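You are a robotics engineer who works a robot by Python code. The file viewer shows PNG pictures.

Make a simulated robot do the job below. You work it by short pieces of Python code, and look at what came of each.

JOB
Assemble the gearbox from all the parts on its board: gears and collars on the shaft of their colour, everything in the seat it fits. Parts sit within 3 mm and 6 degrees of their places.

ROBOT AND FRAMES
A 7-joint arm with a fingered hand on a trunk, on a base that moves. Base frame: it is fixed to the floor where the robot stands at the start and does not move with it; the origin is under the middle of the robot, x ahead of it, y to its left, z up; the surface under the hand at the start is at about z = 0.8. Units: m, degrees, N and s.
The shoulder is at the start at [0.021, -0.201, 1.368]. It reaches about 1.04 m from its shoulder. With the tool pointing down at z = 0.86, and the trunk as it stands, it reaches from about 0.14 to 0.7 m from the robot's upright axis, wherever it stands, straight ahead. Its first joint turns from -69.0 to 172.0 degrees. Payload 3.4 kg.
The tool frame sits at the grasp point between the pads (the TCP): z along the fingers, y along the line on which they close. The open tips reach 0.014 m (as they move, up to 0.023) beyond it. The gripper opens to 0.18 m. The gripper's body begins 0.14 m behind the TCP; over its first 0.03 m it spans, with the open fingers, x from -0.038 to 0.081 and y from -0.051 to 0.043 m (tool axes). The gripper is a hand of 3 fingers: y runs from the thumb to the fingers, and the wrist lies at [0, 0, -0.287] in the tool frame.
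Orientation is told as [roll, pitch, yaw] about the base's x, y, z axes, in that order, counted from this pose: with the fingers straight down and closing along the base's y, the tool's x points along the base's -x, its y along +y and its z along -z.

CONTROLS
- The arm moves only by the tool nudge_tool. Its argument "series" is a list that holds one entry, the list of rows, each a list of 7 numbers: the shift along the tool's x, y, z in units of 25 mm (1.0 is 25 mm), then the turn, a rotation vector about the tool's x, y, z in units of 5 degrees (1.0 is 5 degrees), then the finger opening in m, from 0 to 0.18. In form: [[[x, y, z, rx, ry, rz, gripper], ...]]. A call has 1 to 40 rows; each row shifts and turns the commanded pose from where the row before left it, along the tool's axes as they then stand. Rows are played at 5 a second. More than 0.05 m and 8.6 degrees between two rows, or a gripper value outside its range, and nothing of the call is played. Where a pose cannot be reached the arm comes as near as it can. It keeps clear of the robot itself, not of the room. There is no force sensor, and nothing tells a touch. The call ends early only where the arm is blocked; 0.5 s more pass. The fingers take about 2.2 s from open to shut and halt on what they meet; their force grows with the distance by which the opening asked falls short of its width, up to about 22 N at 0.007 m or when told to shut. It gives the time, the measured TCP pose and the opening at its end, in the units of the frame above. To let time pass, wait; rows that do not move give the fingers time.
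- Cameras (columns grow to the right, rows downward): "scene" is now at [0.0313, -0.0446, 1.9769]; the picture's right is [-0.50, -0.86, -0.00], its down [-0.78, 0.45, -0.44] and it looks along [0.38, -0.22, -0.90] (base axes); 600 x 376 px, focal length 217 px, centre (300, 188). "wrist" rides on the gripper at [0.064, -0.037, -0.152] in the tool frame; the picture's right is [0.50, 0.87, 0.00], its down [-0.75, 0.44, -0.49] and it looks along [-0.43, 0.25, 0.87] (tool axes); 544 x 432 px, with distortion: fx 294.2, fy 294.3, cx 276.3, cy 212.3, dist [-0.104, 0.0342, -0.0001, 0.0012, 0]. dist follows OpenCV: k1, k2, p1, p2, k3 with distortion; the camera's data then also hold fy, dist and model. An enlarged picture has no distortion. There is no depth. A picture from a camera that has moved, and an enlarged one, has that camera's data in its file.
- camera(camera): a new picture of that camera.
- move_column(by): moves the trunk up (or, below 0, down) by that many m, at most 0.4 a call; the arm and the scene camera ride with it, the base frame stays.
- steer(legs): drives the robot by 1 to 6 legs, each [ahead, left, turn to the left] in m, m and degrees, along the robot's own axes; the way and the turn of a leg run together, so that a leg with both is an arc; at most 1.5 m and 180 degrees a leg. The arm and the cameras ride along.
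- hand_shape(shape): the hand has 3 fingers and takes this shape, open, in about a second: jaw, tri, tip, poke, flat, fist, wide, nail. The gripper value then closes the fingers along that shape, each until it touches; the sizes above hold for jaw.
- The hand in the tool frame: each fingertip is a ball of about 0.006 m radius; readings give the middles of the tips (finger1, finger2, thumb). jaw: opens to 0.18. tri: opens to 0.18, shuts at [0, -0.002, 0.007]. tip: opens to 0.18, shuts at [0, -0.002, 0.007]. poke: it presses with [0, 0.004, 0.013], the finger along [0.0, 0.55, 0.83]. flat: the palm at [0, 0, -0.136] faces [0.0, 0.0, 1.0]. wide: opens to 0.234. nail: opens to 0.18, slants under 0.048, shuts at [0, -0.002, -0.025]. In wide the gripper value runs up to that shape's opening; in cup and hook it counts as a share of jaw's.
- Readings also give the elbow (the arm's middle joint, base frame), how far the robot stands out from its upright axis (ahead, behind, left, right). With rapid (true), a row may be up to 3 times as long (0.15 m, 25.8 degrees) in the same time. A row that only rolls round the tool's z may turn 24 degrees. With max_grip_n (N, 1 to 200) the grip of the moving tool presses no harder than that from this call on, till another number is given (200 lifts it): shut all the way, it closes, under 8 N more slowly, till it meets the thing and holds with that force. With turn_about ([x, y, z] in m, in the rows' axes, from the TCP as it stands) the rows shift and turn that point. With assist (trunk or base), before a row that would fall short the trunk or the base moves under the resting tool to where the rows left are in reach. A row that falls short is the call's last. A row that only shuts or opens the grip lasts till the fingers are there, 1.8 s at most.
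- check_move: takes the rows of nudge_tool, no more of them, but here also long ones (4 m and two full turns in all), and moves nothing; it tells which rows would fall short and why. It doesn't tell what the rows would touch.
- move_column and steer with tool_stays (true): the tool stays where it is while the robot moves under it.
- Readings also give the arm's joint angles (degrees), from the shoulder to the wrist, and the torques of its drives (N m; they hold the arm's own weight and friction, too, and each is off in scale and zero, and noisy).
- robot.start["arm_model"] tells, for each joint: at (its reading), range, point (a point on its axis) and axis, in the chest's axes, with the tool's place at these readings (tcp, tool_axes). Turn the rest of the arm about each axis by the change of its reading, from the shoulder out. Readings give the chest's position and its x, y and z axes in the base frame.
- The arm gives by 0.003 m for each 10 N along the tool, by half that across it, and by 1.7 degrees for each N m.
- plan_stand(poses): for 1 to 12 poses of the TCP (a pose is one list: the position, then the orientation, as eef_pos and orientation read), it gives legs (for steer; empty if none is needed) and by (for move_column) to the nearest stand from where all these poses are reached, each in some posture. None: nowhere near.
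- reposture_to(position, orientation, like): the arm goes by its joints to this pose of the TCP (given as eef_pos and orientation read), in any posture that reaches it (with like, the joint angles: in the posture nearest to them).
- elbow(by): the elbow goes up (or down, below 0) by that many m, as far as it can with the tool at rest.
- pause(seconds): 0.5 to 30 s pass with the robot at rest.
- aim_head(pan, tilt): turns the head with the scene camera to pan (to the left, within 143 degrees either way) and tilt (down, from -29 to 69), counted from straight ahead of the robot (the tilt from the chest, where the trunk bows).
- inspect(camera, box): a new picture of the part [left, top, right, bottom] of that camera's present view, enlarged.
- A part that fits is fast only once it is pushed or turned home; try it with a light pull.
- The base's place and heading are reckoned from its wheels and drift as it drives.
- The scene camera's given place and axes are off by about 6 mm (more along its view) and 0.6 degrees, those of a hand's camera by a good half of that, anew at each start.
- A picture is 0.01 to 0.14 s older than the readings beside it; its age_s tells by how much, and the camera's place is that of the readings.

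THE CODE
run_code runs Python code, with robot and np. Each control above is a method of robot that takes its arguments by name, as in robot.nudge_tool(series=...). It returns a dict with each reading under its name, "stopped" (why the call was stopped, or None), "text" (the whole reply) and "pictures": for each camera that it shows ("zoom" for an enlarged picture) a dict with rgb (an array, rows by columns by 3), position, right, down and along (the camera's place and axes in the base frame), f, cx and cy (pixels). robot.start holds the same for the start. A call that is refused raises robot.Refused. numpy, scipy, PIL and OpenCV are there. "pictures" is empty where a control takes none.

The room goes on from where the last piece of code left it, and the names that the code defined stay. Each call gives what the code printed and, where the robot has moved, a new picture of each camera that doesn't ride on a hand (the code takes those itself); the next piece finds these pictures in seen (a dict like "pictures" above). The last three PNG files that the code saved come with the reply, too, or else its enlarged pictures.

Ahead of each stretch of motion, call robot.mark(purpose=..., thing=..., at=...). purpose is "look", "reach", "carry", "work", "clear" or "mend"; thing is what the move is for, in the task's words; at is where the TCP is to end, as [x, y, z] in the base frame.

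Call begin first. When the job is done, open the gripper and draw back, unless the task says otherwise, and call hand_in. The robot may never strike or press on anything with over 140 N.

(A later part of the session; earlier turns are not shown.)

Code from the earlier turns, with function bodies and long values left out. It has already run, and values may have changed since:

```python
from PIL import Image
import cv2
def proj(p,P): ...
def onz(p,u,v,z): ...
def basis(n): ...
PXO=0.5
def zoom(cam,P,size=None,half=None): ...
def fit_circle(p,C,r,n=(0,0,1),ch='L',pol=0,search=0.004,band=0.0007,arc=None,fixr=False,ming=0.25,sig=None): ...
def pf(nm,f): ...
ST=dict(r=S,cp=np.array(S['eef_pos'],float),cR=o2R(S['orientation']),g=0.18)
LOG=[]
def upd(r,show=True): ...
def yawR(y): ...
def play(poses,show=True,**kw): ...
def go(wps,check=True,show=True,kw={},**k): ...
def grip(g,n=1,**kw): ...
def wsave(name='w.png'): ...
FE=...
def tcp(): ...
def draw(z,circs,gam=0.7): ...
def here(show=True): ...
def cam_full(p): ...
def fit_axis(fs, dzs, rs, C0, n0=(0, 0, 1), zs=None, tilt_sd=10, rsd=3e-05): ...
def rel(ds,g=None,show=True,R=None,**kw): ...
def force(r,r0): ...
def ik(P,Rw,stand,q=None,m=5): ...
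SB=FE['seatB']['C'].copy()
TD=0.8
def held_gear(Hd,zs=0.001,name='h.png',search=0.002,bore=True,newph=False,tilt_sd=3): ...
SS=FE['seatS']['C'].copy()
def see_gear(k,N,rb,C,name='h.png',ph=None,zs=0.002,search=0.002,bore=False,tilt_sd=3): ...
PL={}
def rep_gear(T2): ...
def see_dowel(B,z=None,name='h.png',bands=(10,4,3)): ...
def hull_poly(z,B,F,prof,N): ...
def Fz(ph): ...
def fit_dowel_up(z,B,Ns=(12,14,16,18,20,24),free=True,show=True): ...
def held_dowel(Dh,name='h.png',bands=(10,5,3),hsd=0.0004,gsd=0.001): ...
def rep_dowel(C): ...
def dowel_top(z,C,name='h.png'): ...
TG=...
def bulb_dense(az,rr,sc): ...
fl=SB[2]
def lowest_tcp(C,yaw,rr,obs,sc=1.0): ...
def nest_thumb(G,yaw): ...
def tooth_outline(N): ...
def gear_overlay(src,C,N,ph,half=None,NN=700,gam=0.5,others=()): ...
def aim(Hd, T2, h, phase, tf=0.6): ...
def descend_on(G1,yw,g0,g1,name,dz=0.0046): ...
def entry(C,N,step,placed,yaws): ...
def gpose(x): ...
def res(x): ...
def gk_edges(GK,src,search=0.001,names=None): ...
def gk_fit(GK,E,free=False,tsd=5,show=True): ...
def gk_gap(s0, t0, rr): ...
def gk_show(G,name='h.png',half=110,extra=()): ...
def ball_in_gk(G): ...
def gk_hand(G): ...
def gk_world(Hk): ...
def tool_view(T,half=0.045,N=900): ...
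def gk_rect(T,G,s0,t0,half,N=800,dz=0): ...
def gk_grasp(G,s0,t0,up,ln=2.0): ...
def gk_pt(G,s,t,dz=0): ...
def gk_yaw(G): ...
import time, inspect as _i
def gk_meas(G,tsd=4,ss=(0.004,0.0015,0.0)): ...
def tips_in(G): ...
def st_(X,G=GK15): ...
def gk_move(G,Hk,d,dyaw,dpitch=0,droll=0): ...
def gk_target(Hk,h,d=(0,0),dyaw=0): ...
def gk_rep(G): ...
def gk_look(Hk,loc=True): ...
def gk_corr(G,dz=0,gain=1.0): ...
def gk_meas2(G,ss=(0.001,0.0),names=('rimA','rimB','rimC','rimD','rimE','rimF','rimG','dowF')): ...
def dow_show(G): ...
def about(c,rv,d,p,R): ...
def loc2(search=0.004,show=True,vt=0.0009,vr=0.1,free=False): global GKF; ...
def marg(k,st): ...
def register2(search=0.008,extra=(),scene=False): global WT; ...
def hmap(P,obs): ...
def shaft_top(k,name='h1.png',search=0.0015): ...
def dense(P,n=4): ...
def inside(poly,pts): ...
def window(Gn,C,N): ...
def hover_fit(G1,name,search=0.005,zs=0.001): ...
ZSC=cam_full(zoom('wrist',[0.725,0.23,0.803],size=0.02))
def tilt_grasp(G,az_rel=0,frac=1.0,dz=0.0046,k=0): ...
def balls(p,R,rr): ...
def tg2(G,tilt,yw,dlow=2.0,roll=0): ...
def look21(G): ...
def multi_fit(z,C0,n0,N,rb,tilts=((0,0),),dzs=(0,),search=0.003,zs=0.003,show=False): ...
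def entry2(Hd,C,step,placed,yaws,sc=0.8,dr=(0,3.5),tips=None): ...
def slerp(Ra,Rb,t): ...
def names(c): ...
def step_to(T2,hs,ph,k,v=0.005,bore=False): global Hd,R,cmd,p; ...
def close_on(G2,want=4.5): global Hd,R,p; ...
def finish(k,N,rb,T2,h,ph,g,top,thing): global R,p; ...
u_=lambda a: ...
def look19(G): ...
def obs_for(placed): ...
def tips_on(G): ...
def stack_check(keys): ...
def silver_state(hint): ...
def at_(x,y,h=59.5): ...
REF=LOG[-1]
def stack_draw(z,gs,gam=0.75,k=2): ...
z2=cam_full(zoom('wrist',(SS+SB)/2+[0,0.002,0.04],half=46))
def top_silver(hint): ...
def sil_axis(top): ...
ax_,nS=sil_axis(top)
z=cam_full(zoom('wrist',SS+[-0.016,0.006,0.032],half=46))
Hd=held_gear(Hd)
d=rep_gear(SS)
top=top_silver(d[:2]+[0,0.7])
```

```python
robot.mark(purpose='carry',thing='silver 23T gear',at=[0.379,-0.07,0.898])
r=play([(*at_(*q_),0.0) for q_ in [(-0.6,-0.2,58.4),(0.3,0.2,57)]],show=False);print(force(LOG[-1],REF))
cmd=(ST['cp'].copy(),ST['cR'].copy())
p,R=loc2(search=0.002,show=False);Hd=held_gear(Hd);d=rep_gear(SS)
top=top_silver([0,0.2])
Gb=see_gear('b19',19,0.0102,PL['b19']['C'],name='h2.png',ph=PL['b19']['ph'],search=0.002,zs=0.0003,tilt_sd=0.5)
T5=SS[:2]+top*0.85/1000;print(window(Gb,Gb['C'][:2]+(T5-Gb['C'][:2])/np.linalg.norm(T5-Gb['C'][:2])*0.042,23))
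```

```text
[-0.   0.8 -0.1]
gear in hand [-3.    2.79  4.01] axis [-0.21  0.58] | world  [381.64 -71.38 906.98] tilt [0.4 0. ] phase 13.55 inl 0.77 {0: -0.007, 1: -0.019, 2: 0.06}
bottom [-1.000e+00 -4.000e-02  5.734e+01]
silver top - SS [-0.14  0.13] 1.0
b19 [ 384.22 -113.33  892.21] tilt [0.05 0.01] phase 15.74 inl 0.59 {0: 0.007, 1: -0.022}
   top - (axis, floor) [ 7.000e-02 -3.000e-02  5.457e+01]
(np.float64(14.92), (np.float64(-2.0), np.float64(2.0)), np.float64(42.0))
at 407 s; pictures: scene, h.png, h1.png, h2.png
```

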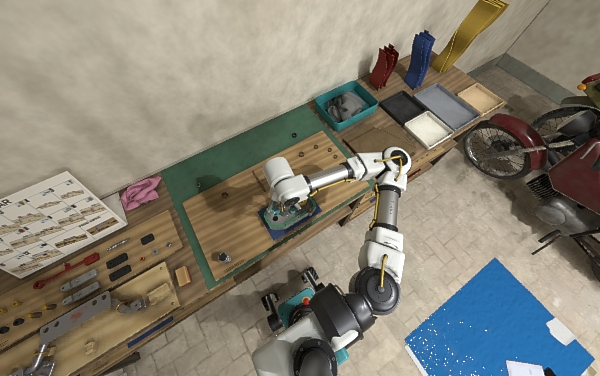

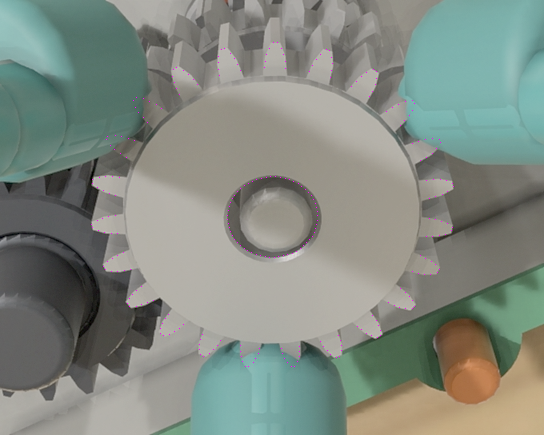

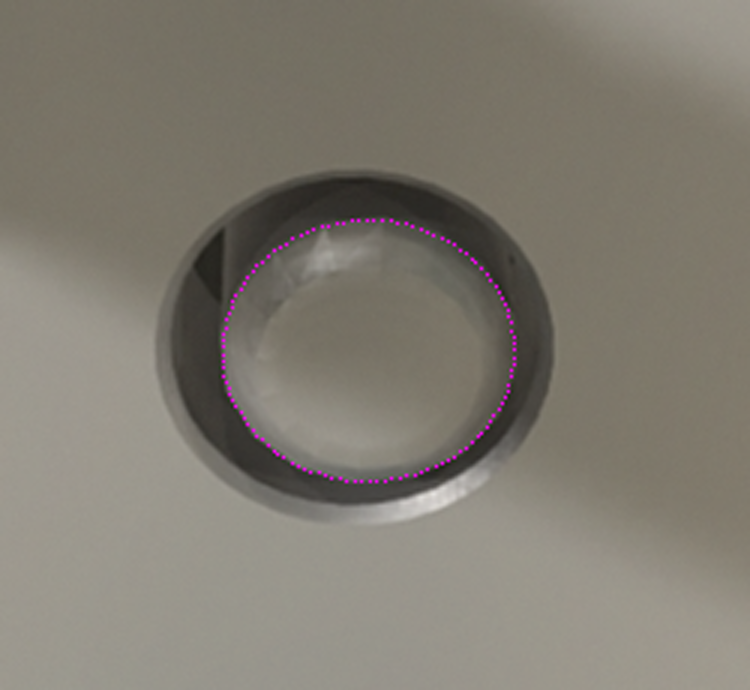

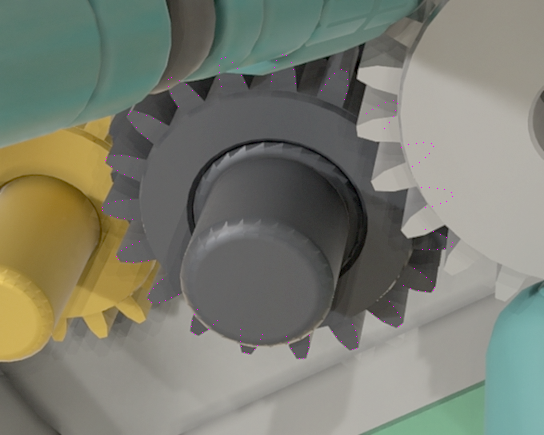

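```python
PHS=14.7;TSV=SS[:2]+np.array([-0.05,0.12])/1000;REF=LOG[-1]
a=aim(Hd,TSV,55.7,PHS);r=play([(*a,0.0)],show=False);print(force(LOG[-1],REF))
p,R=loc2(search=0.002,show=False);Hd=held_gear(Hd,bore=False);d=rep_gear(TSV);top=top_silver([0,0.2])
```

```text
[-0.8 -0.   0.8]
gear in hand [-3.    2.76  4.09] axis [-0.21  0.59] | world  [383.3  -71.61 905.27] tilt [0.03 0.21] phase 14.49 inl 0.78 {0: -0.011, 1: -0.018}
bottom [ 0.79 -0.44 55.63]
silver top - SS [-0.11  0.11] 1.0
at 408 s; pictures: scene, h.png, h1.png
```

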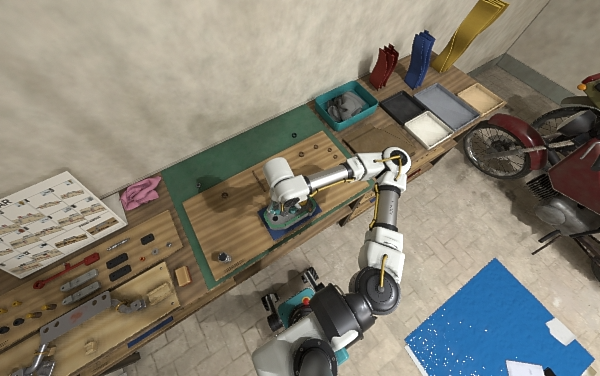

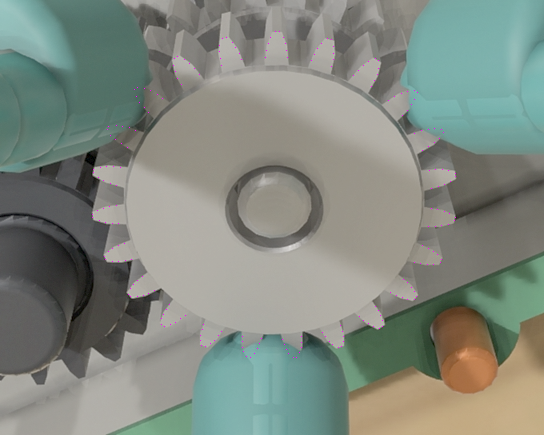

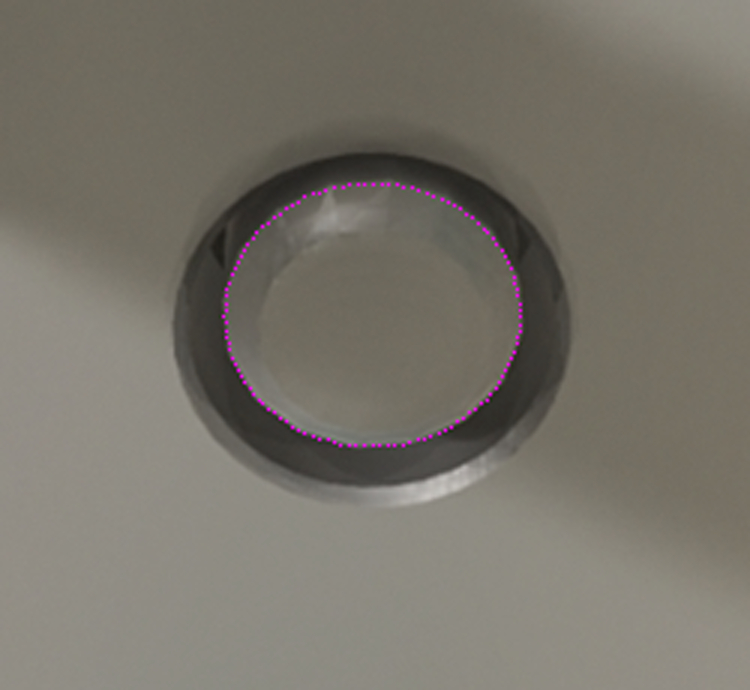

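```python
d=step_to(TSV+np.array([0.15,-0.08])/1000,[55.2,51.4],PHS,'S',v=0.0016)
```

```text
force [-0.5 -0.1  0.1] w 0.0427
gear in hand [-3.06  2.71  4.06] axis [-0.28  0.6 ] | world  [382.72 -71.14 901.09] tilt [-0.14 -0.36] phase 14.51 inl 0.79 {0: -0.011, 1: -0.017}
bottom [ 0.09  0.22 51.45]
at 409 s; pictures: scene, h.png
```

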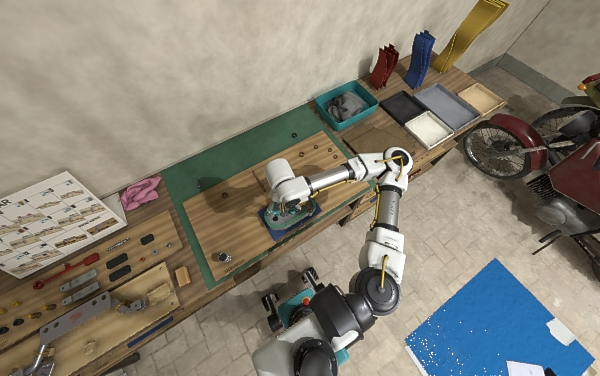

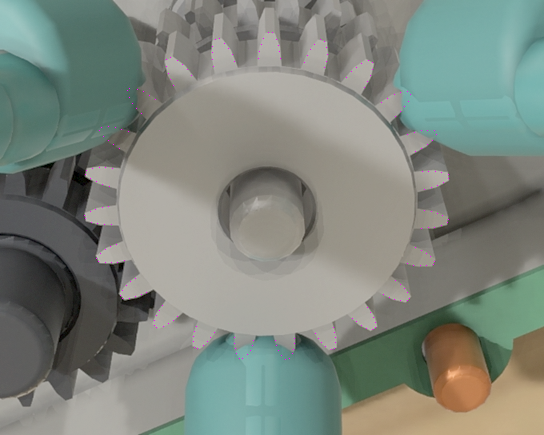

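```python
finish('s23',23,0.00615,TSV,44.6,PHS,0.058,54.8,'silver 23T gear')
p,R=loc2(search=0.002,show=False);o=shaft_top('S',name='a.png');o=shaft_top('B')
```

```text
force [-0.2 -0.1  0.2] w 0.0424
gear in hand [-2.88  2.89  4.08] axis [-0.13  0.62] | world  [382.56 -71.19 894.64] tilt [0.19 0.16] phase 15.56 inl 0.79 {0: -0.015, 1: -0.022}
bottom [ 1.0e-02 -1.0e-02  4.5e+01]
s23 [382.38 -71.29 892.27] tilt [0.03 0.06] phase 15.43 inl 0.93 {0: -0.012, 1: -0.015}
   top - (axis, floor) [-0.13 -0.07 54.64]
shaft top off [ 1.15 -1.72] rms 0.063 0.75
shaft top off [-0.64  0.18] rms 0.086 0.81
at 411 s; pictures: scene, h2.png, a.png, h1.png
```

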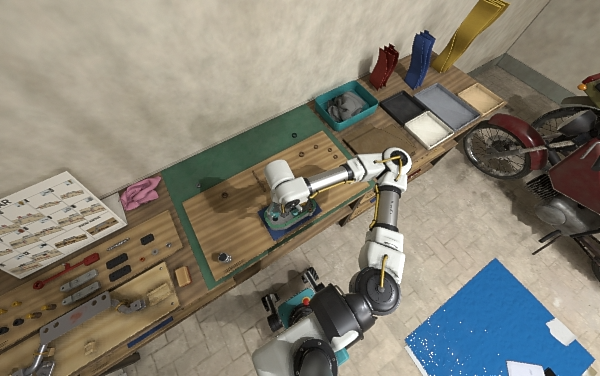

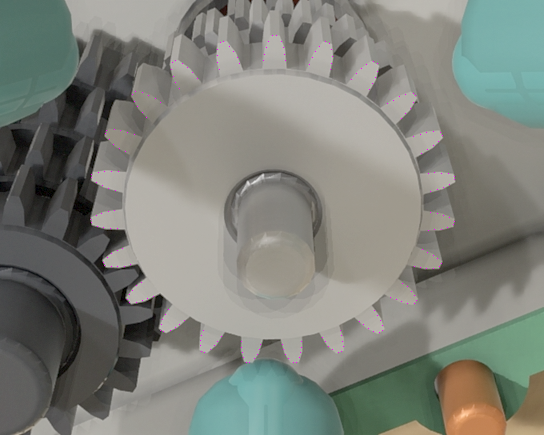

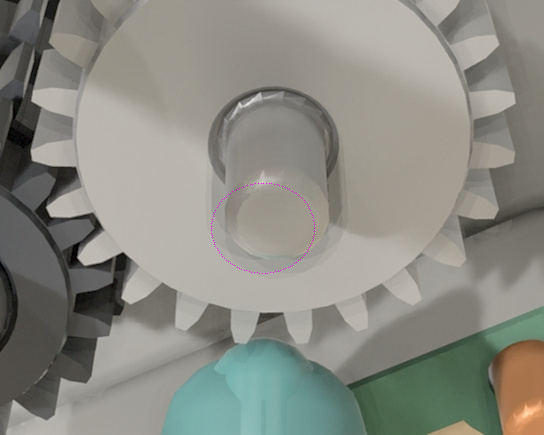

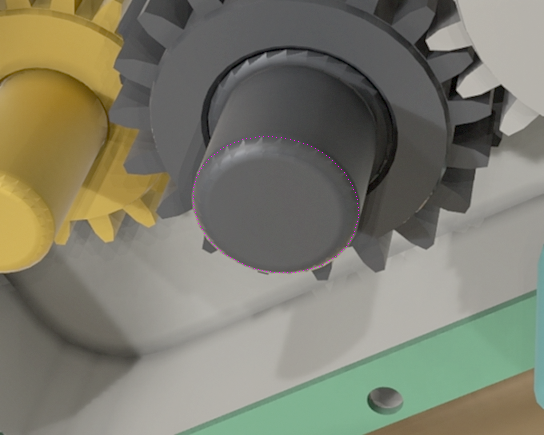

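```python
print(LOG[-1]['robot x, y, heading'], LOG[-1]['trunk travel left (down, up)'])
TG['scol']=[([0.725,0.23,0.813],yawR(-40)),([0.725,0.23,0.85],yawR(-40))]
TG['bcol']=[([0.768,-0.328,0.813],yawR(-40)),([0.768,-0.328,0.85],yawR(-40))]
TG['topS']=[([0.3825,-0.071,0.905],yawR(-57)),([0.3825,-0.071,0.94],yawR(-57))]
TG['topB']=[([0.385,-0.113,0.905],yawR(-22)),([0.385,-0.113,0.94],yawR(-22))]
TG['drum']=[([0.325,0.235,0.895],yawR(-57)),([0.325,0.235,0.97],yawR(-57))]
TG['seatD']=[([0.38,-0.02,0.915],yawR(-57)),([0.38,-0.02,0.97],yawR(-57))]
t0=time.time()
for tr in (0.06,0.0,-0.07,-0.14,-0.21,-0.3):
  print('trunk',tr)
  for bx_ in (0.06,0.03,0.0,-0.03):
    row=''
    for by_ in np.arange(0.45,-0.46,-0.075):
        ok=lambda k:all(ik(P,Rw,(bx_,by_,0,tr))[0]<1e-3 for P,Rw in TG[k])
        row+=''.join(c if ok(k) else '.' for k,c in(('scol','s'),('topS','S'),('bcol','b'),('topB','B'),('drum','d'),('seatD','D')))+' '
    print('%5.2f'%bx_,row)
print('     ',' '.join('%6.3f'%y for y in np.arange(0.45,-0.46,-0.075)),time.time()-t0)
```

```text
[-0.077, 0.071, 0.4] [-0.26, 0.282]
trunk 0.06
 0.06 sS.B.D sS.B.D sS.B.. sS.B.. ...Bd. .S.Bd. .S.BdD .S.BdD .S.B.D .S.B.D .S.B.D .S.B.. ...... 
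 0.03 sS.B.D sS.B.D .S.B.D .S.BdD .S.BdD .S.BdD .S.BdD .S.BdD .S.B.D .S.B.D .S.B.D .S.B.. ...... 
 0.00 .S.B.D .S.B.D .S.BdD .S.BdD .S.BdD .S.BdD .S.BdD .S.BdD .S.B.D .S.B.D .S.B.D .S.B.. ...... 
-0.03 .S.BdD .S.BdD .S.BdD .S.BdD .S.BdD .S.BdD .S.BdD .S.BdD .S.B.D .S.B.D .S.B.D .S.B.. ...... 
trunk 0.0
 0.06 sS.B.D sS.B.. s..B.. s..... s...d. ....d. ..b.d. .Sb..D .SbB.D .SbB.D .S.B.D .S.B.. ...... 
 0.03 sS.B.D sS.B.D sS.B.. ...B.. ....d. ....d. .S..dD .S.BdD .S.B.D .S.B.D .S.B.D .S.B.. ...... 
 0.00 .S.B.D .S.B.D .S.B.D .S.Bd. .S.Bd. .S.BdD .S.BdD .S.BdD .S.B.D .S.B.D .S.B.D .S.B.. ...... 
-0.03 .S.B.D .S.B.D .S.B.D .S.BdD .S.BdD .S.BdD .S.BdD .S.BdD .S.B.D .S.B.D .S.B.D .S.B.. ...... 
trunk -0.07
 0.06 sS.B.D sS.B.. s..... s..... s..... ..b.d. ..b.d. ..b..D .SbB.D .SbB.D .SbB.D .SbB.. ...... 
 0.03 sS.B.D sS.B.. s..B.. s..... s...d. ....d. ..b.d. .Sb.dD .SbB.D .SbB.D .S.B.D .S.B.. ...... 
 0.00 sS.B.D sS.B.D sS.B.. ...B.. ....d. ....d. .S..dD .S.BdD .S.B.D .S.B.D .S.B.D .S.B.. ...... 
-0.03 .S.B.D .S.B.D .S.B.D .S.BdD .S.BdD .S.BdD .S.BdD .S.BdD .S.B.D .S.B.D .S.B.D .S.B.. ...... 
trunk -0.14
 0.06 sS.B.D s..B.. s..... s..... s.b... s.b.d. ..b.d. ..b... .Sb..D .SbB.D .SbB.D .SbB.. ...... 
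 0.03 sS.B.D sS.B.. s..... s..... s..... ..b.d. ..b.d. ..b..D .SbB.D .SbB.D .SbB.D .S.B.. ...... 
 0.00 sS.B.D sS.B.D sS.B.. s..... ....d. ....d. ....dD .Sb.dD .SbB.D .SbB.D .S.B.D .S.B.. ...... 
-0.03 sS.B.D sS.B.D sS.B.D .S.B.. ....d. ....dD .S.BdD .S.BdD .S.B.D .S.B.D .S.B.D .S.B.. ...... 
trunk -0.21
 0.06 sS.B.D s..B.. s..... s.b... s.b... s.b.d. ..b.d. ..b..D .SbB.D .SbB.D .SbB.D .SbB.. ..b... 
 0.03 sS.B.D sS.B.. s..... s..... s.b.d. s.b.d. ..b.d. .Sb..D .Sb..D .SbB.D .SbB.D .SbB.. ...... 
 0.00 sS.B.D sS.B.. s..B.. s..... s...d. ..b.d. ..b.dD .SbBdD .SbB.D .SbB.D .SbB.D .S.B.. ...... 
-0.03 sS.B.D sS.B.D sS.B.. s..Bd. ....d. ....d. ....dD .SbBdD .SbB.D .SbB.D .S.B.D .S.B.. ...... 
trunk -0.3
 0.06 sS.B.D s..B.. s..... s.b... s.b... s.b.d. s.b.d. ..b..D .Sb..D .SbB.D .SbB.D ..bB.. ..b... 
 0.03 sS.B.D sS.B.. s..... s.b... s.b.d. s.b.d. ..b.d. ..b..D .SbB.D .SbB.D .SbB.D .SbB.. ..b... 
 0.00 sS.B.D sS.B.D s..B.. s..... s.b.d. s.b.d. ..b.dD .Sb..D .SbB.D .SbB.D .SbB.D .SbB.. ...... 
-0.03 sS.B.D sS.B.D sS.B.. s..... s...d. ..b.d. .Sb.dD .SbBdD .SbB.D .SbB.D .SbB.D .S.B.. ...... 
       0.450  0.375  0.300  0.225  0.150  0.075 -0.000 -0.075 -0.150 -0.225 -0.300 -0.375 -0.450 57.499170780181885
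at 411 s; pictures: none, as the robot has not moved
```

```python
for st in [(0.01,0.2),(0.02,0.17),(0.03,0.15),(0.03,0.18),(0.04,0.14)]: print(st,marg('scol',(*st,0,-0.21)))
for st in [(0.0,-0.075),(-0.015,-0.075),(-0.03,-0.075),(-0.015,-0.06),(-0.015,-0.09),(-0.01,-0.1),(-0.025,-0.09)]:
    print(st,{k:marg(k,(*st,0,-0.21)) for k in ['bcol','topS','topB','drum','seatD']})
print(FE['bcol'])
# silver collar from the earlier hand picture
c=onz(ZSC,270,239,0.8073);print(c)
for h in (0.8053,0.8073,0.8093):
    c=onz(ZSC,270,239,h);fo=fit_circle(ZSC,c,0.0098,search=0.001,band=0.0009,arc=[-110,40]);fi=fit_circle(ZSC,c,0.0052,search=0.001,band=0.0006);pf('outer',fo);pf('inner',fi)
im=draw(ZSC,[(fo['C'],fo['r']),(fi['C'],fi['r']),(fo['C']-[0,0,0.012],fo['r'])])
Image.fromarray(cv2.resize(im[100:330,150:400],None,fx=4,fy=4,interpolation=cv2.INTER_CUBIC)).save('a.png')
```

```text
(0.01, 0.2) 20
(0.02, 0.17) 20
(0.03, 0.15) 20
(0.03, 0.18) 20
(0.04, 0.14) 20
(0.0, -0.075) {'bcol': 20, 'topS': 8, 'topB': 5, 'drum': 5, 'seatD': 11}
(-0.015, -0.075) {'bcol': 20, 'topS': 11, 'topB': 2, 'drum': 5, 'seatD': 14}
(-0.03, -0.075) {'bcol': 20, 'topS': 11, 'topB': 8, 'drum': 5, 'seatD': 17}
(-0.015, -0.06) {'bcol': 20, 'topS': 8, 'topB': 5, 'drum': 5, 'seatD': 14}
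(-0.015, -0.09) {'bcol': 20, 'topS': 11, 'topB': 8, 'drum': 2, 'seatD': 17}
(-0.01, -0.1) {'bcol': 20, 'topS': 11, 'topB': 8, 'drum': -1, 'seatD': 17}
(-0.025, -0.09) {'bcol': 20, 'topS': 11, 'topB': 8, 'drum': 2, 'seatD': 17}
{'C': [0.758, -0.331, 0.813], 'r': 0.008, 'ch': 'L', 'pol': 0}
[0.72613992 0.22936416 0.8073    ]
outer [728.03 228.29 805.3 ] r 10.33 rms 0.051 frac 1.0
inner [727.97 228.37 805.3 ] r 5.18 rms 0.054 frac 1.0
outer [726.45 229.14 807.3 ] r 10.23 rms 0.051 frac 1.0
inner [726.39 229.22 807.3 ] r 5.13 rms 0.053 frac 1.0
outer [724.88 229.99 809.3 ] r 10.13 rms 0.05 frac 1.0
inner [724.81 230.07 809.3 ] r 5.08 rms 0.053 frac 1.0
at 411 s; pictures: a.png
```

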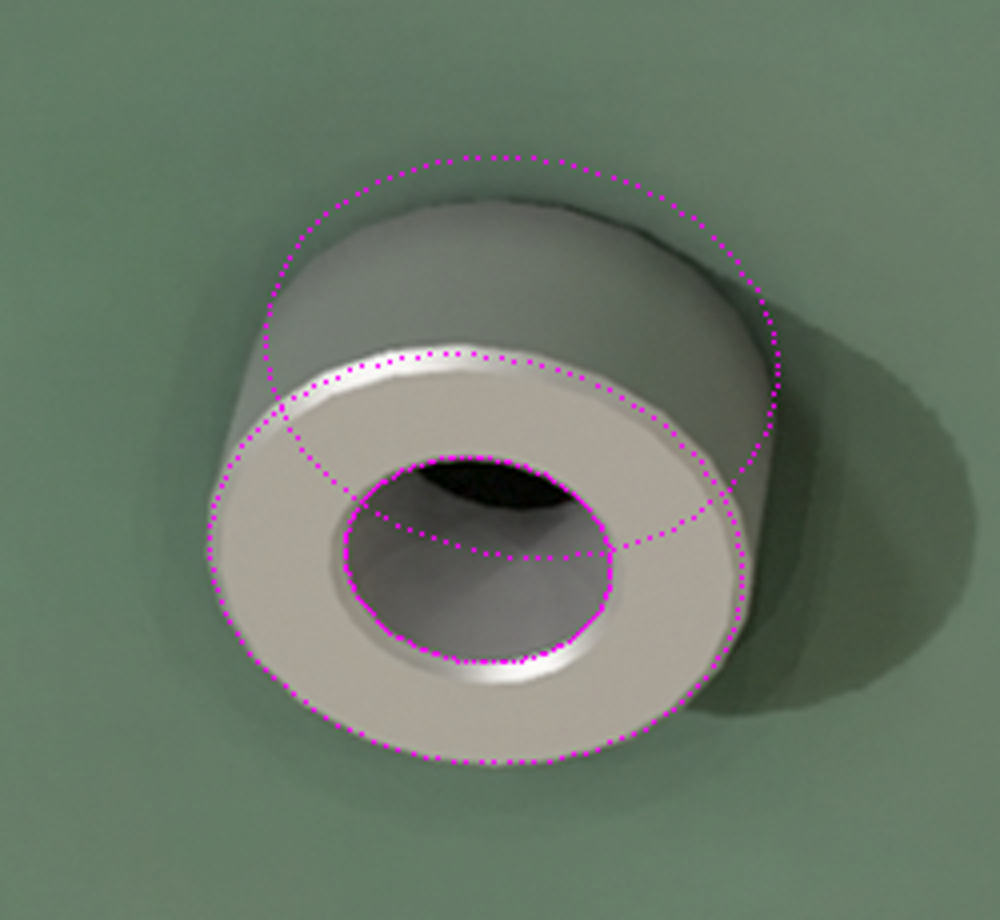

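```python
p0=ST['cp'].copy()
r=go([(p0+[0,0,0.055],None,0.045)],v=0.025,v0=0.008,v1=0.012,show=False)
SC=np.array([0.7264,0.2292,0.8073])
robot.mark(purpose='reach',thing='silver collar',at=[0.7264,0.2292,0.8135])
r=robot.steer(legs=[[0.095,0.10,0]]);upd(r,False);print(r['stopped'],r['robot x, y, heading'],r['eef_pos'])
here();register2(search=0.007);p,R=loc2(search=0.003);wsave('w.png')
```

```text
None [0.0214, 0.1748, 0.2] [0.4725, 0.0339, 0.9544]
tcp [472.06  30.12 954.05] [  0.27  -0.15 -53.3 ]
wrist rimD [-0.7 -1. ]; wrist rimF [-0.4 -0.5]; wrist rimG [-0.4 -0.6]; 
shift [0.5 0.7] 0.01 res 0.6
loc {'At': 0.6, 'Ab': 0.8, 'Dt': 0.3, 'Db': 0.2, 'Et': 0.3, 'Eb': 0.3, 'Ft': 0.1, 'Fb': 0.1, 'Gt': 0.2, 'Gb': 0.1, 'seatD': 0.6} dv [-0.5 -0.4  0.8] [-0.    0.03 -0.01] 
 tcp [472.41  30.42 953.16] [  0.29  -0.14 -53.26]
at 414 s; pictures: scene, w.png
```

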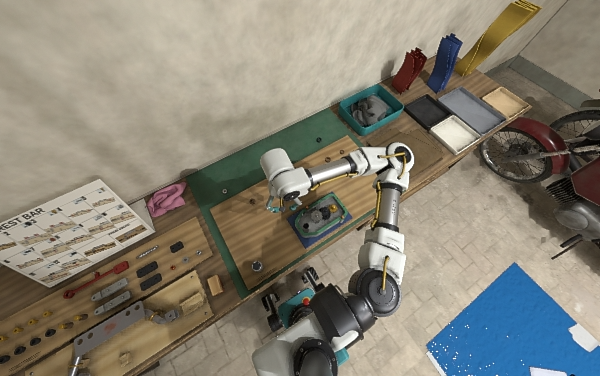

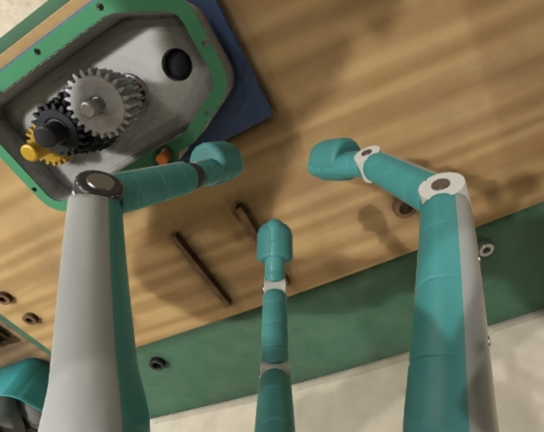

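```python
yw=-55;pk=SC+[0,0,0.006]
r=go([(pk+[-0.025,-0.02,0.085],yawR(yw),0.036),(pk+[0,0,0.026],yawR(yw),0.034)],v=0.04,v1=0.008,blend=0.04)
def fit_collar(C,ro,ri,n=(0,0,1),search=0.004,name='h.png',zs=0.001,hgt=0.010,tilt_sd=2,pol_o=0):
    z=cam_full(zoom('wrist',C,size=ro+0.007));a,b,n=basis(n);dv=np.array(C)-z['position'];az=np.degrees(np.arctan2(dv@b,dv@a))
    c=z['rgb'].astype(int);teal=cv2.dilate(((c[...,1]-c[...,0]>28)&(c[...,2]-c[...,0]>22)).astype(np.uint8),np.ones((9,9)))>0
    def clean(f):
        Q=np.round(f['uv']-PXO).astype(int);f['uv']=f['uv'][~teal[Q[:,1].clip(0,teal.shape[0]-1),Q[:,0].clip(0,teal.shape[1]-1)]];return f
    f0=fit_circle(z,np.array(C)-n*0.0002,ri+0.00025,n=n,search=search,band=0.0005,arc=[az+100,az+260],fixr=True,pol=1);c0=f0['C']+n*0.0002
    fs=[];dz=[];rs=[]
    for d,r_,arc,pol in ((0,ri+0.0005,[az+105,az+255],1),(-0.0005,ri,[az-75,az+75],0),(0,ro-0.0005,[az-80,az+80],0),(-hgt+0.0005,ro,[az+115,az+245],0)):
        try: f=clean(fit_circle(z,c0+n*d,r_,n=n,search=0,band=0.00045,arc=arc,fixr=True,pol=pol))
        except Exception: continue
        if len(f['uv'])>15: fs.append(f);dz.append(d);rs.append(r_)
    Cc,nn,rr,e=fit_axis(fs,dz,rs,np.array(C),n,zs=zs,tilt_sd=tilt_sd,rsd=0.00005)
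    im=draw(z,[(Cc,ri+0.0005,nn),(Cc,ro-0.0005,nn),(Cc-nn*(hgt-0.0005),ro,nn)],gam=0.7);Image.fromarray(cv2.resize(im,None,fx=1.6,fy=1.6,interpolation=cv2.INTER_CUBIC)).save(name)
    print('collar',np.round(Cc*1000,2),'tilt',np.round(np.degrees(nn[:2]),2),'r',np.round(rr*1000,2),'e',round(e,3),[len(f['uv']) for f in fs]);return dict(C=Cc,n=nn,ro=ro,ri=ri,h=hgt)
p,R=here();K1=fit_collar(SC,0.01025,0.00515,zs=0.0005,tilt_sd=0.3)
```

```text
t 417.4 pos [0.7256, 0.2311, 0.8408] ori [0.2, 0.0, -55.0] w 0.0335 stopped None
  cmd-meas mm [ 0.8 -1.9 -1.5] tips [[0.0201, 0.0124, 0.0074], [-0.0214, 0.0119, 0.0071], [0.0, -0.0238, 0.0081]] q [92.7, 5.6, -86.5, 66.0, 84.9, -91.1, 25.7] elbow [0.4606, -0.0278, 1.1239] tq [28.83, 0.45, 8.51, 1.21, -0.48, 0.12, -0.05]
tcp [726.83 230.8  840.9 ] [  0.09   0.14 -55.18]
collar [726.6  232.06 808.8 ] tilt [ 0.55 -0.07] r [ 5.36  5.04 10.07 10.36] e 0.076 [56, 75, 53, 65]
at 417 s; pictures: scene, h.png
```

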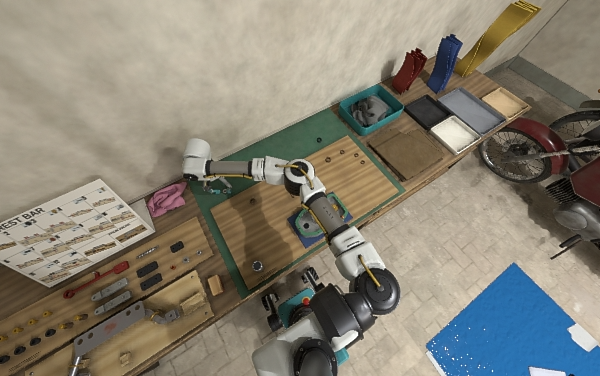

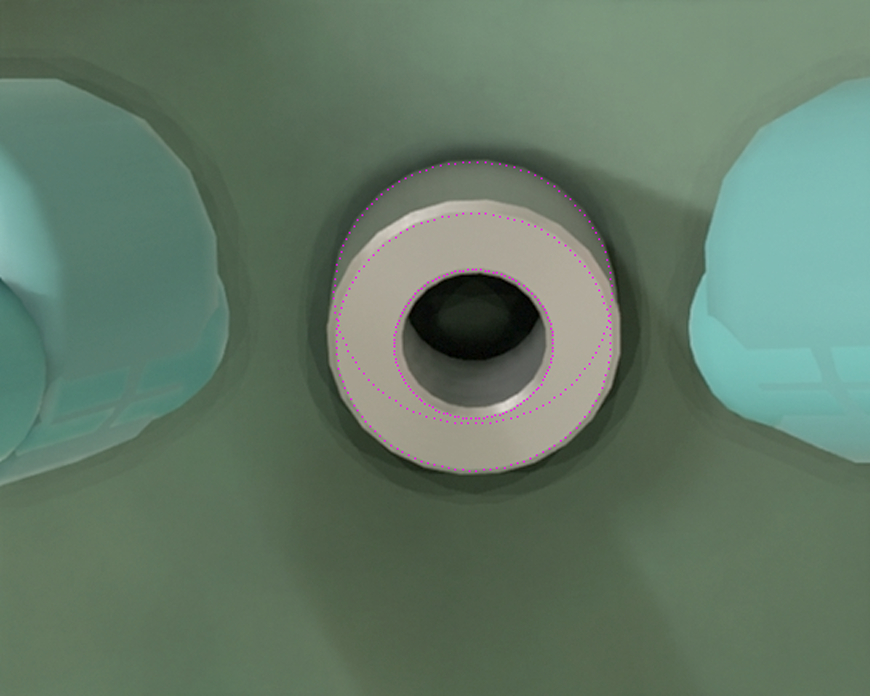

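```python
def fit_collar(K,search=0.003,name='h.png',zs=0.001,tilt_sd=2,rsd=0.00003,bottom=True,inner=True,show=True):
    C,n,ro,ri,hg=K['C'],K['n'],K['ro'],K['ri'],K['h']
    z=cam_full(zoom('wrist',C,size=ro+0.007));a,b,n=basis(n);dv=np.array(C)-z['position'];az=np.degrees(np.arctan2(dv@b,dv@a))
    c=z['rgb'].astype(int);teal=cv2.dilate(((c[...,1]-c[...,0]>28)&(c[...,2]-c[...,0]>22)).astype(np.uint8),np.ones((9,9)))>0
    zz=dict(z,rgb=np.sqrt(z['rgb'].astype(float)+5)*16)
    def clean(f):
        Q=np.round(f['uv']-PXO).astype(int);f['uv']=f['uv'][~teal[Q[:,1].clip(0,teal.shape[0]-1),Q[:,0].clip(0,teal.shape[1]-1)]];return f
    c0=fit_circle(zz,np.array(C)-n*0.0005,ri if inner else ro,n=n,search=search,band=0.0004,fixr=True,pol=1 if inner else 0)['C']+n*0.0005;nn=n
    for it in range(2):
        fs=[];dz=[];rs=[]
        E_=[(-0.0005,ro,None)]+[(-0.0005,ri,None)]*inner+[(-hg+0.0005,ro,[az+125,az+235])]*bottom+[(-hg+0.0005,ri,[az-45,az+45])]*(bottom and inner)
        for d,r_,arc in E_:
            try: f=clean(fit_circle(zz,c0+nn*d,r_,n=nn,search=0,band=0.0004 if it==0 else 0.00025,arc=arc,fixr=True,sig=0.00008))
            except Exception: continue
            if len(f['uv'])>15: fs.append(f);dz.append(d);rs.append(r_)
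        c0,nn,rr,e=fit_axis(fs,dz,rs,np.array(C),n,zs=zs,tilt_sd=tilt_sd,rsd=rsd)
    im=draw(z,[(c0-nn*0.0005,ri,nn),(c0-nn*0.0005,ro,nn),(c0-nn*(hg-0.0005),ro,nn),(c0-nn*(hg-0.0005),ri,nn)],gam=0.6);Image.fromarray(cv2.resize(im,None,fx=1.6,fy=1.6,interpolation=cv2.INTER_CUBIC)).save(name)
    if show: print('collar',np.round(c0*1000,2),'tilt',np.round(np.degrees(nn[:2]),2),'r',np.round(rr*1000,2),'e',round(e,3),[len(f['uv']) for f in fs])
    return dict(K,C=c0,n=nn,rr=rr)
K0=dict(C=np.array([0.7273,0.2318,0.8075]),n=np.array([0,0,1.]),ro=0.01025,ri=0.00515,h=0.010)
K1=fit_collar(K0,zs=0.00005,tilt_sd=0.05,rsd=0.0005);K2=fit_collar(K1,zs=0.002,tilt_sd=1)
```

```text
collar [727.   231.86 807.5 ] tilt [0.01 0.01] r [10.45  5.12 10.47  5.11] e 0.024 [51, 120, 55, 45]
collar [726.   232.35 810.2 ] tilt [ 0.4  -0.08] r [10.32  5.07 10.24  5.16] e 0.035 [77, 109, 55, 45]
at 417 s; pictures: h.png
```

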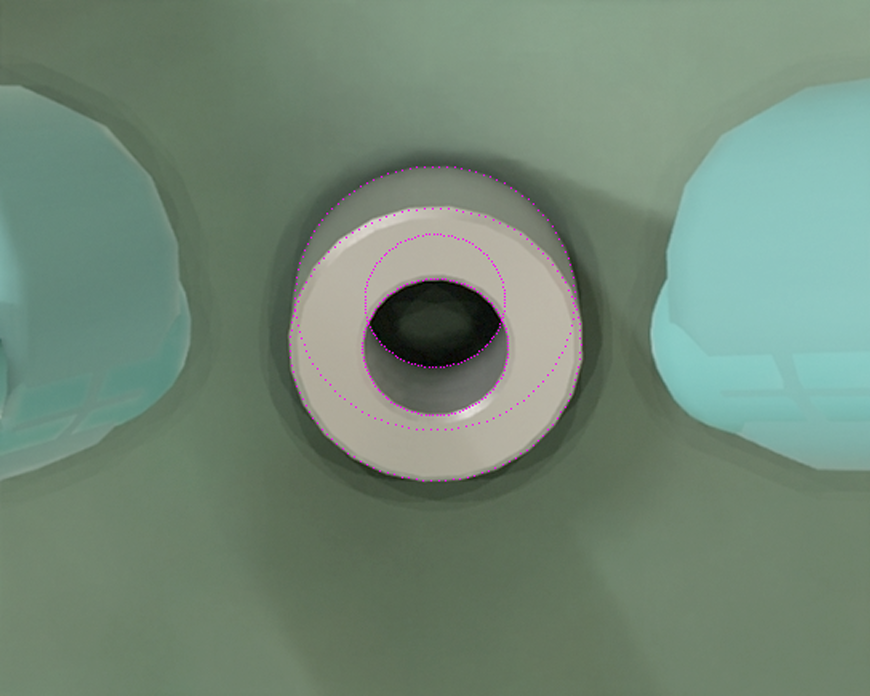

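```python
KS=dict(K1,ro=0.01046,ri=0.00512);REF=LOG[-1]
pk=np.array([*KS['C'][:2],0.8140])
r=go([(pk+[0,0,0.012],yawR(yw),0.031),(pk,yawR(yw),0.029)],v=0.012,v0=0.008,v1=0.003,blend=0.004,show=False);print(force(LOG[-1],REF))
cmd=(ST['cp'].copy(),ST['cR'].copy())
p,R=here();K2=fit_collar(KS,zs=0.002,tilt_sd=0.2)
def tips_k(K):
    for tp in LOG[-1]['fingertips']:
        d=ST['cp']+ST['cR']@np.array(tp)-K['C'];e=d-K['n']*(d@K['n']);print('depth',round(-d@K['n']*1000,1),'radial',round(np.linalg.norm(e)*1000,1),end='; ')
    print('in tool',np.round(ST['cR'].T@(K['C']-ST['cp'])*1000,2))
tips_k(K2)
```

```text
[0.4 0.6 1.9]
tcp [726.32 231.72 815.06] [ -0.19  -0.26 -54.66]
collar [726.33 230.35 808.22] tilt [0.05 0.09] r [10.49  5.13 10.43  5.13] e 0.034 [111, 120, 56, 45]
depth 0.2 radial 21.7; depth 0.3 radial 20.1; depth 1.3 radial 20.0; in tool [-1.09 -0.77  6.85]
at 419 s; pictures: scene, h.png
```

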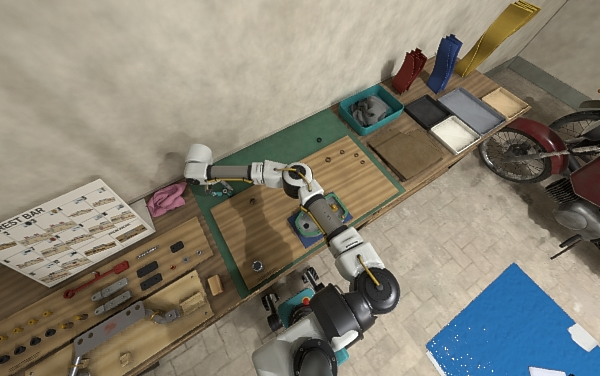

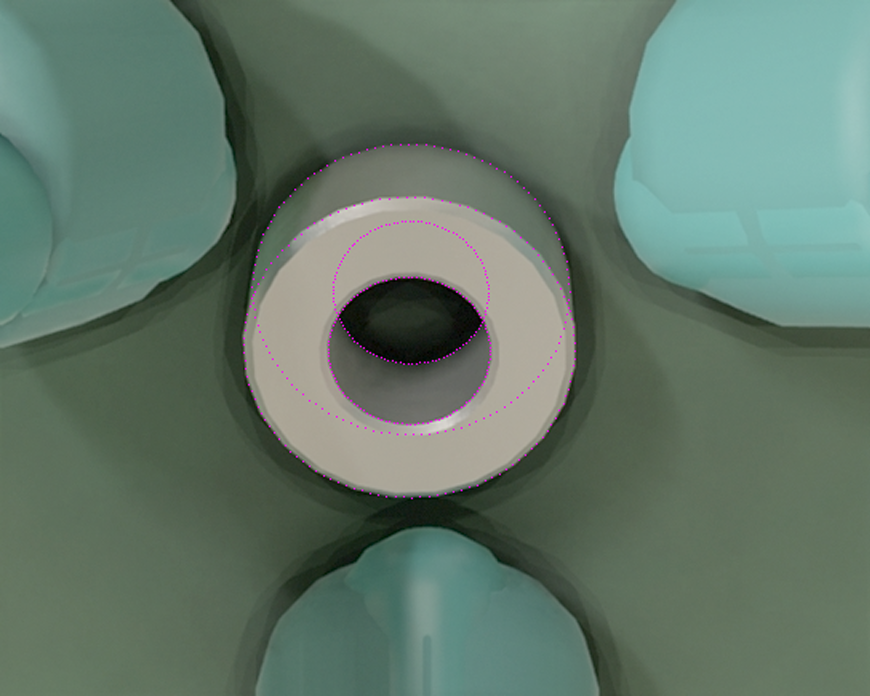

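```python
ST['cp'],ST['cR']=cmd
r=rel([[0,-1.1,-1.6]],show=False);print(force(LOG[-1],REF),r['fingertips'])
cmd=(ST['cp'].copy(),ST['cR'].copy())
p,R=here();K2=fit_collar(K2,zs=0.002,tilt_sd=0.2);tips_k(K2)
```

```text
[0.3 1.3 4.1] [[0.018, 0.0112, 0.0068], [-0.0181, 0.0115, 0.0076], [0.0002, -0.0207, 0.0082]]
tcp [726.07 231.13 813.39] [-6.000e-02 -3.000e-02 -5.481e+01]
collar [726.11 230.87 806.76] tilt [0.08 0.17] r [10.48  5.13 10.43  5.13] e 0.035 [112, 120, 56, 45]
depth 0.1 radial 21.5; depth 1.0 radial 21.3; depth 1.6 radial 20.6; in tool [-0.23 -0.11  6.64]
at 420 s; pictures: scene, h.png
```

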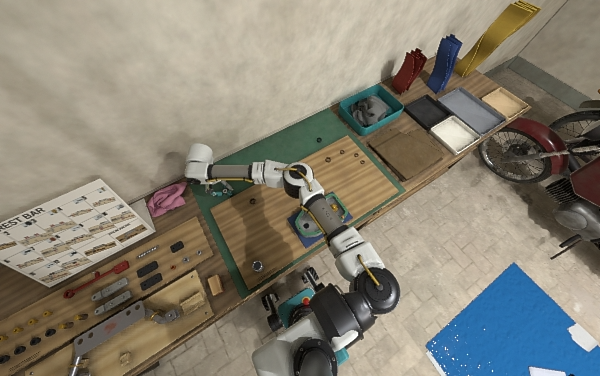

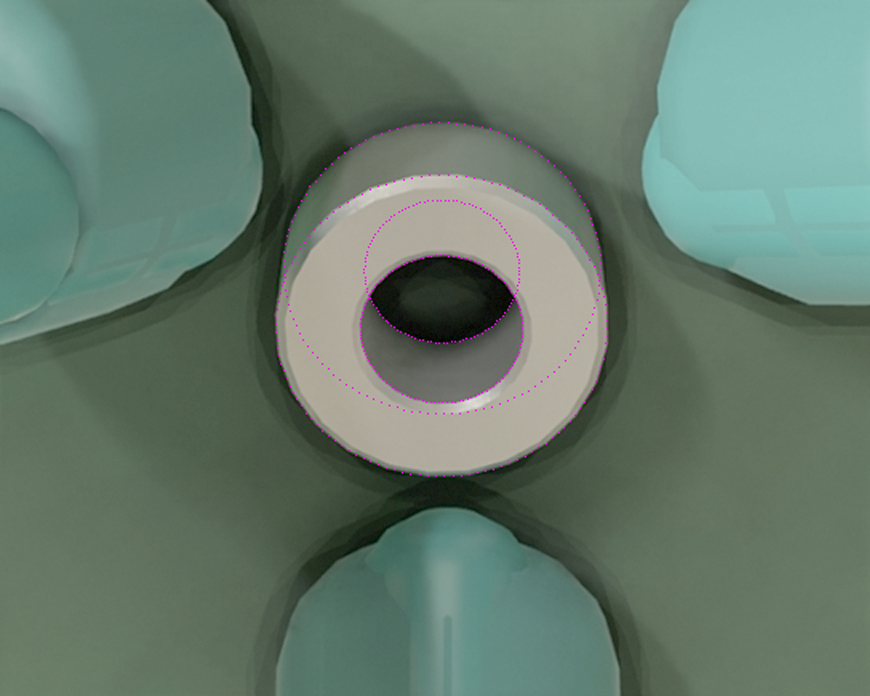

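```python
import inspect as _insp
print(LOG[-1]['text'])
r=robot.camera(camera='wrist');Image.fromarray(r['pictures']['wrist']['rgb']).save('a.png')
K2b=fit_collar(K2)
```

```text
t: 419.6
eef_pos: [0.726, 0.2318, 0.8154]
orientation: [0.1, -0.1, -54.6]
width: 0.0281
shape: jaw
fingertips: [[0.018, 0.0112, 0.0068], [-0.0181, 0.0115, 0.0076], [0.0002, -0.0207, 0.0082]]
joint angles: [90.5, 5.0, -87.3, 64.9, 83.2, -89.4, 24.9]
joint torques: [25.9, 0.47, 6.95, 0.24, -0.34, -0.28, -0.07]
elbow: [0.4601, -0.0226, 1.1123]
joints allow a turn about the tool's z of: [150.0, -190.0]
trunk travel left (down, up): [-0.258, 0.285]
robot x, y, heading: [0.0215, 0.1743, 0.2]
stands out: [0.774, 0.285, 0.27, 0.277]
chest position: [0.058, 0.1725, 1.1529]
chest axes: [[0.993, 0.0087, -0.1174], [-0.0086, 1.0, 0.0017], [0.1174, -0.0007, 0.9931]]
head pan, tilt: [-30.2, 63.8]
collar [726.15 230.87 806.66] tilt [0.12 0.2 ] r [10.49  5.13 10.43  5.14] e 0.034 [112, 120, 56, 45]
at 420 s; pictures: a.png, h.png
```

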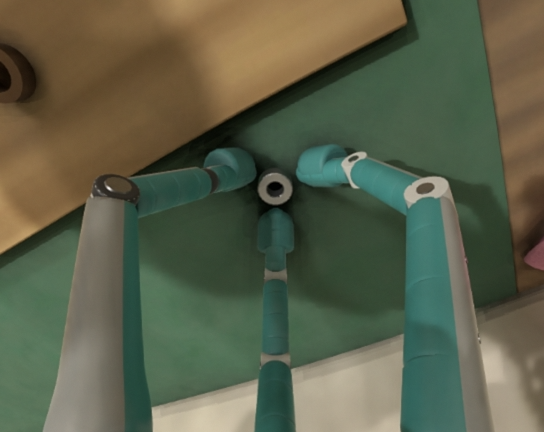

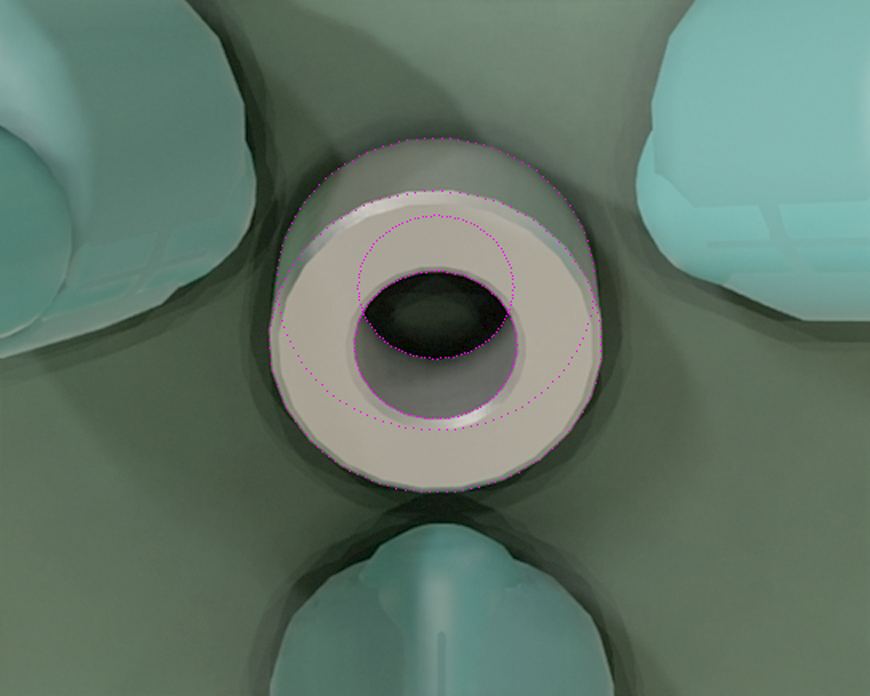

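```python
ST['cp'],ST['cR']=cmd[0].copy(),cmd[1].copy()
r=grip(0.0,max_grip_n=8)
cmd=(ST['cp'].copy(),ST['cR'].copy())
print('F',force(LOG[-1],REF))
here()
K2=fit_collar(K2b);tips_k(K2)
```

```text
t 420.5 pos [0.7259, 0.2311, 0.8139] ori [0.0, -0.2, -54.6] w 0.0163 stopped None
  cmd-meas mm [ 1.1 -0.3 -1.5] tips [[0.0141, 0.0079, 0.0062], [-0.0129, 0.0078, 0.0068], [0.0007, -0.0139, 0.0072]] q [90.5, 4.9, -87.3, 64.7, 83.3, -89.5, 24.8] elbow [0.4592, -0.0227, 1.112] tq [26.1, -0.15, 7.06, 1.42, -0.26, 0.13, 0.01]
F [-0.1 -0.1  4.1]
tcp [726.57 230.55 814.28] [-4.000e-02 -9.000e-02 -5.471e+01]
collar [727.59 231.83 807.58] tilt [0.32 0.22] r [10.48  5.13 10.45  5.12] e 0.035 [78, 120, 45, 45]
depth -0.5 radial 15.0; depth 0.0 radial 14.7; depth 0.6 radial 15.5; in tool [0.46 1.58 6.69]
at 420 s; pictures: scene, h.png
```

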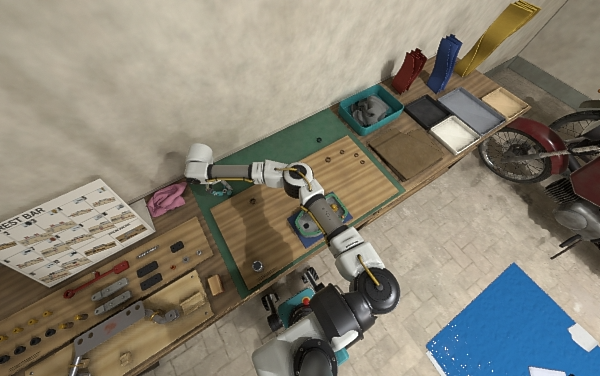

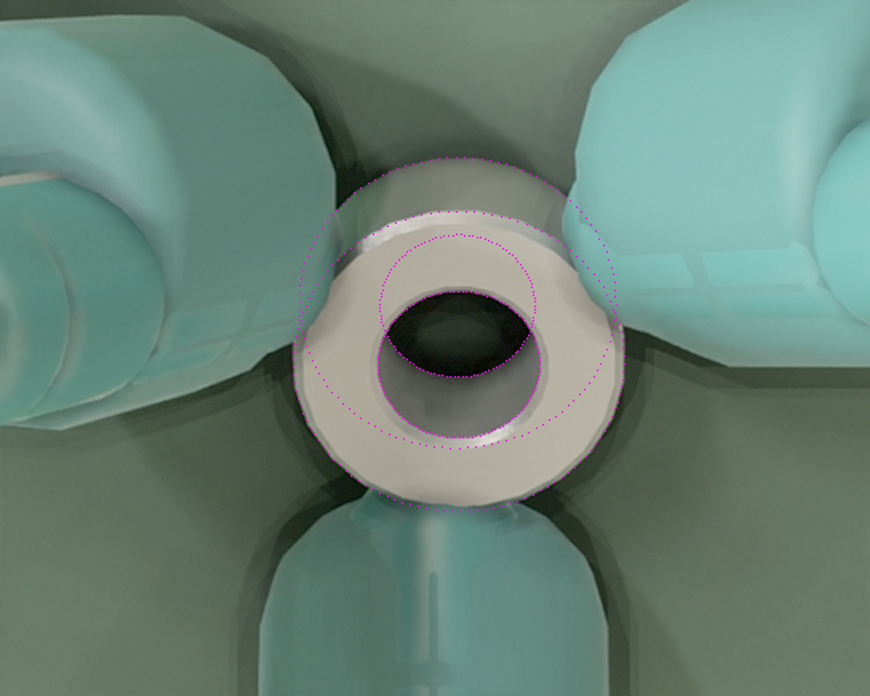

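```python
ST['cp'],ST['cR']=cmd[0].copy(),cmd[1].copy()
robot.mark(purpose='carry',thing='silver collar',at=[float(SS[0]),float(SS[1]),0.909])
ct=ST['cR'].T@(K2['C']-tcp()[0])
r=rel([[0,0,2.5],[0,0,6],[0,0,12]])
p,R=here()
K3=fit_collar(dict(K2,C=p+R@np.array([0.00046,0.00158,0.0067])),zs=0.002);tips_k(K3)
```

```text
t 421.8 pos [0.7258, 0.2308, 0.8234] ori [-0.1, -0.2, -54.8] w 0.0171 stopped None
  cmd-meas mm [ 1.2 -0.   1. ] tips [[0.0141, 0.0079, 0.0062], [-0.0117, 0.0071, 0.007], [0.0002, -0.0124, 0.0073]] q [91.2, 5.1, -86.7, 65.2, 83.6, -90.4, 25.1] elbow [0.4612, -0.0238, 1.1152] tq [29.9, 0.13, 8.7, 1.23, -0.45, 0.02, -0.07]
tcp [726.15 229.27 823.84] [ -0.08  -0.08 -54.75]
collar [727.8  231.16 817.9 ] tilt [1.03 0.66] r [10.47  5.14 10.45  5.11] e 0.031 [67, 92, 39, 45]
depth 0.2 radial 14.6; depth 0.9 radial 13.2; depth 1.7 radial 14.8; in tool [0.6  2.45 5.94]
at 422 s; pictures: scene, h.png
```

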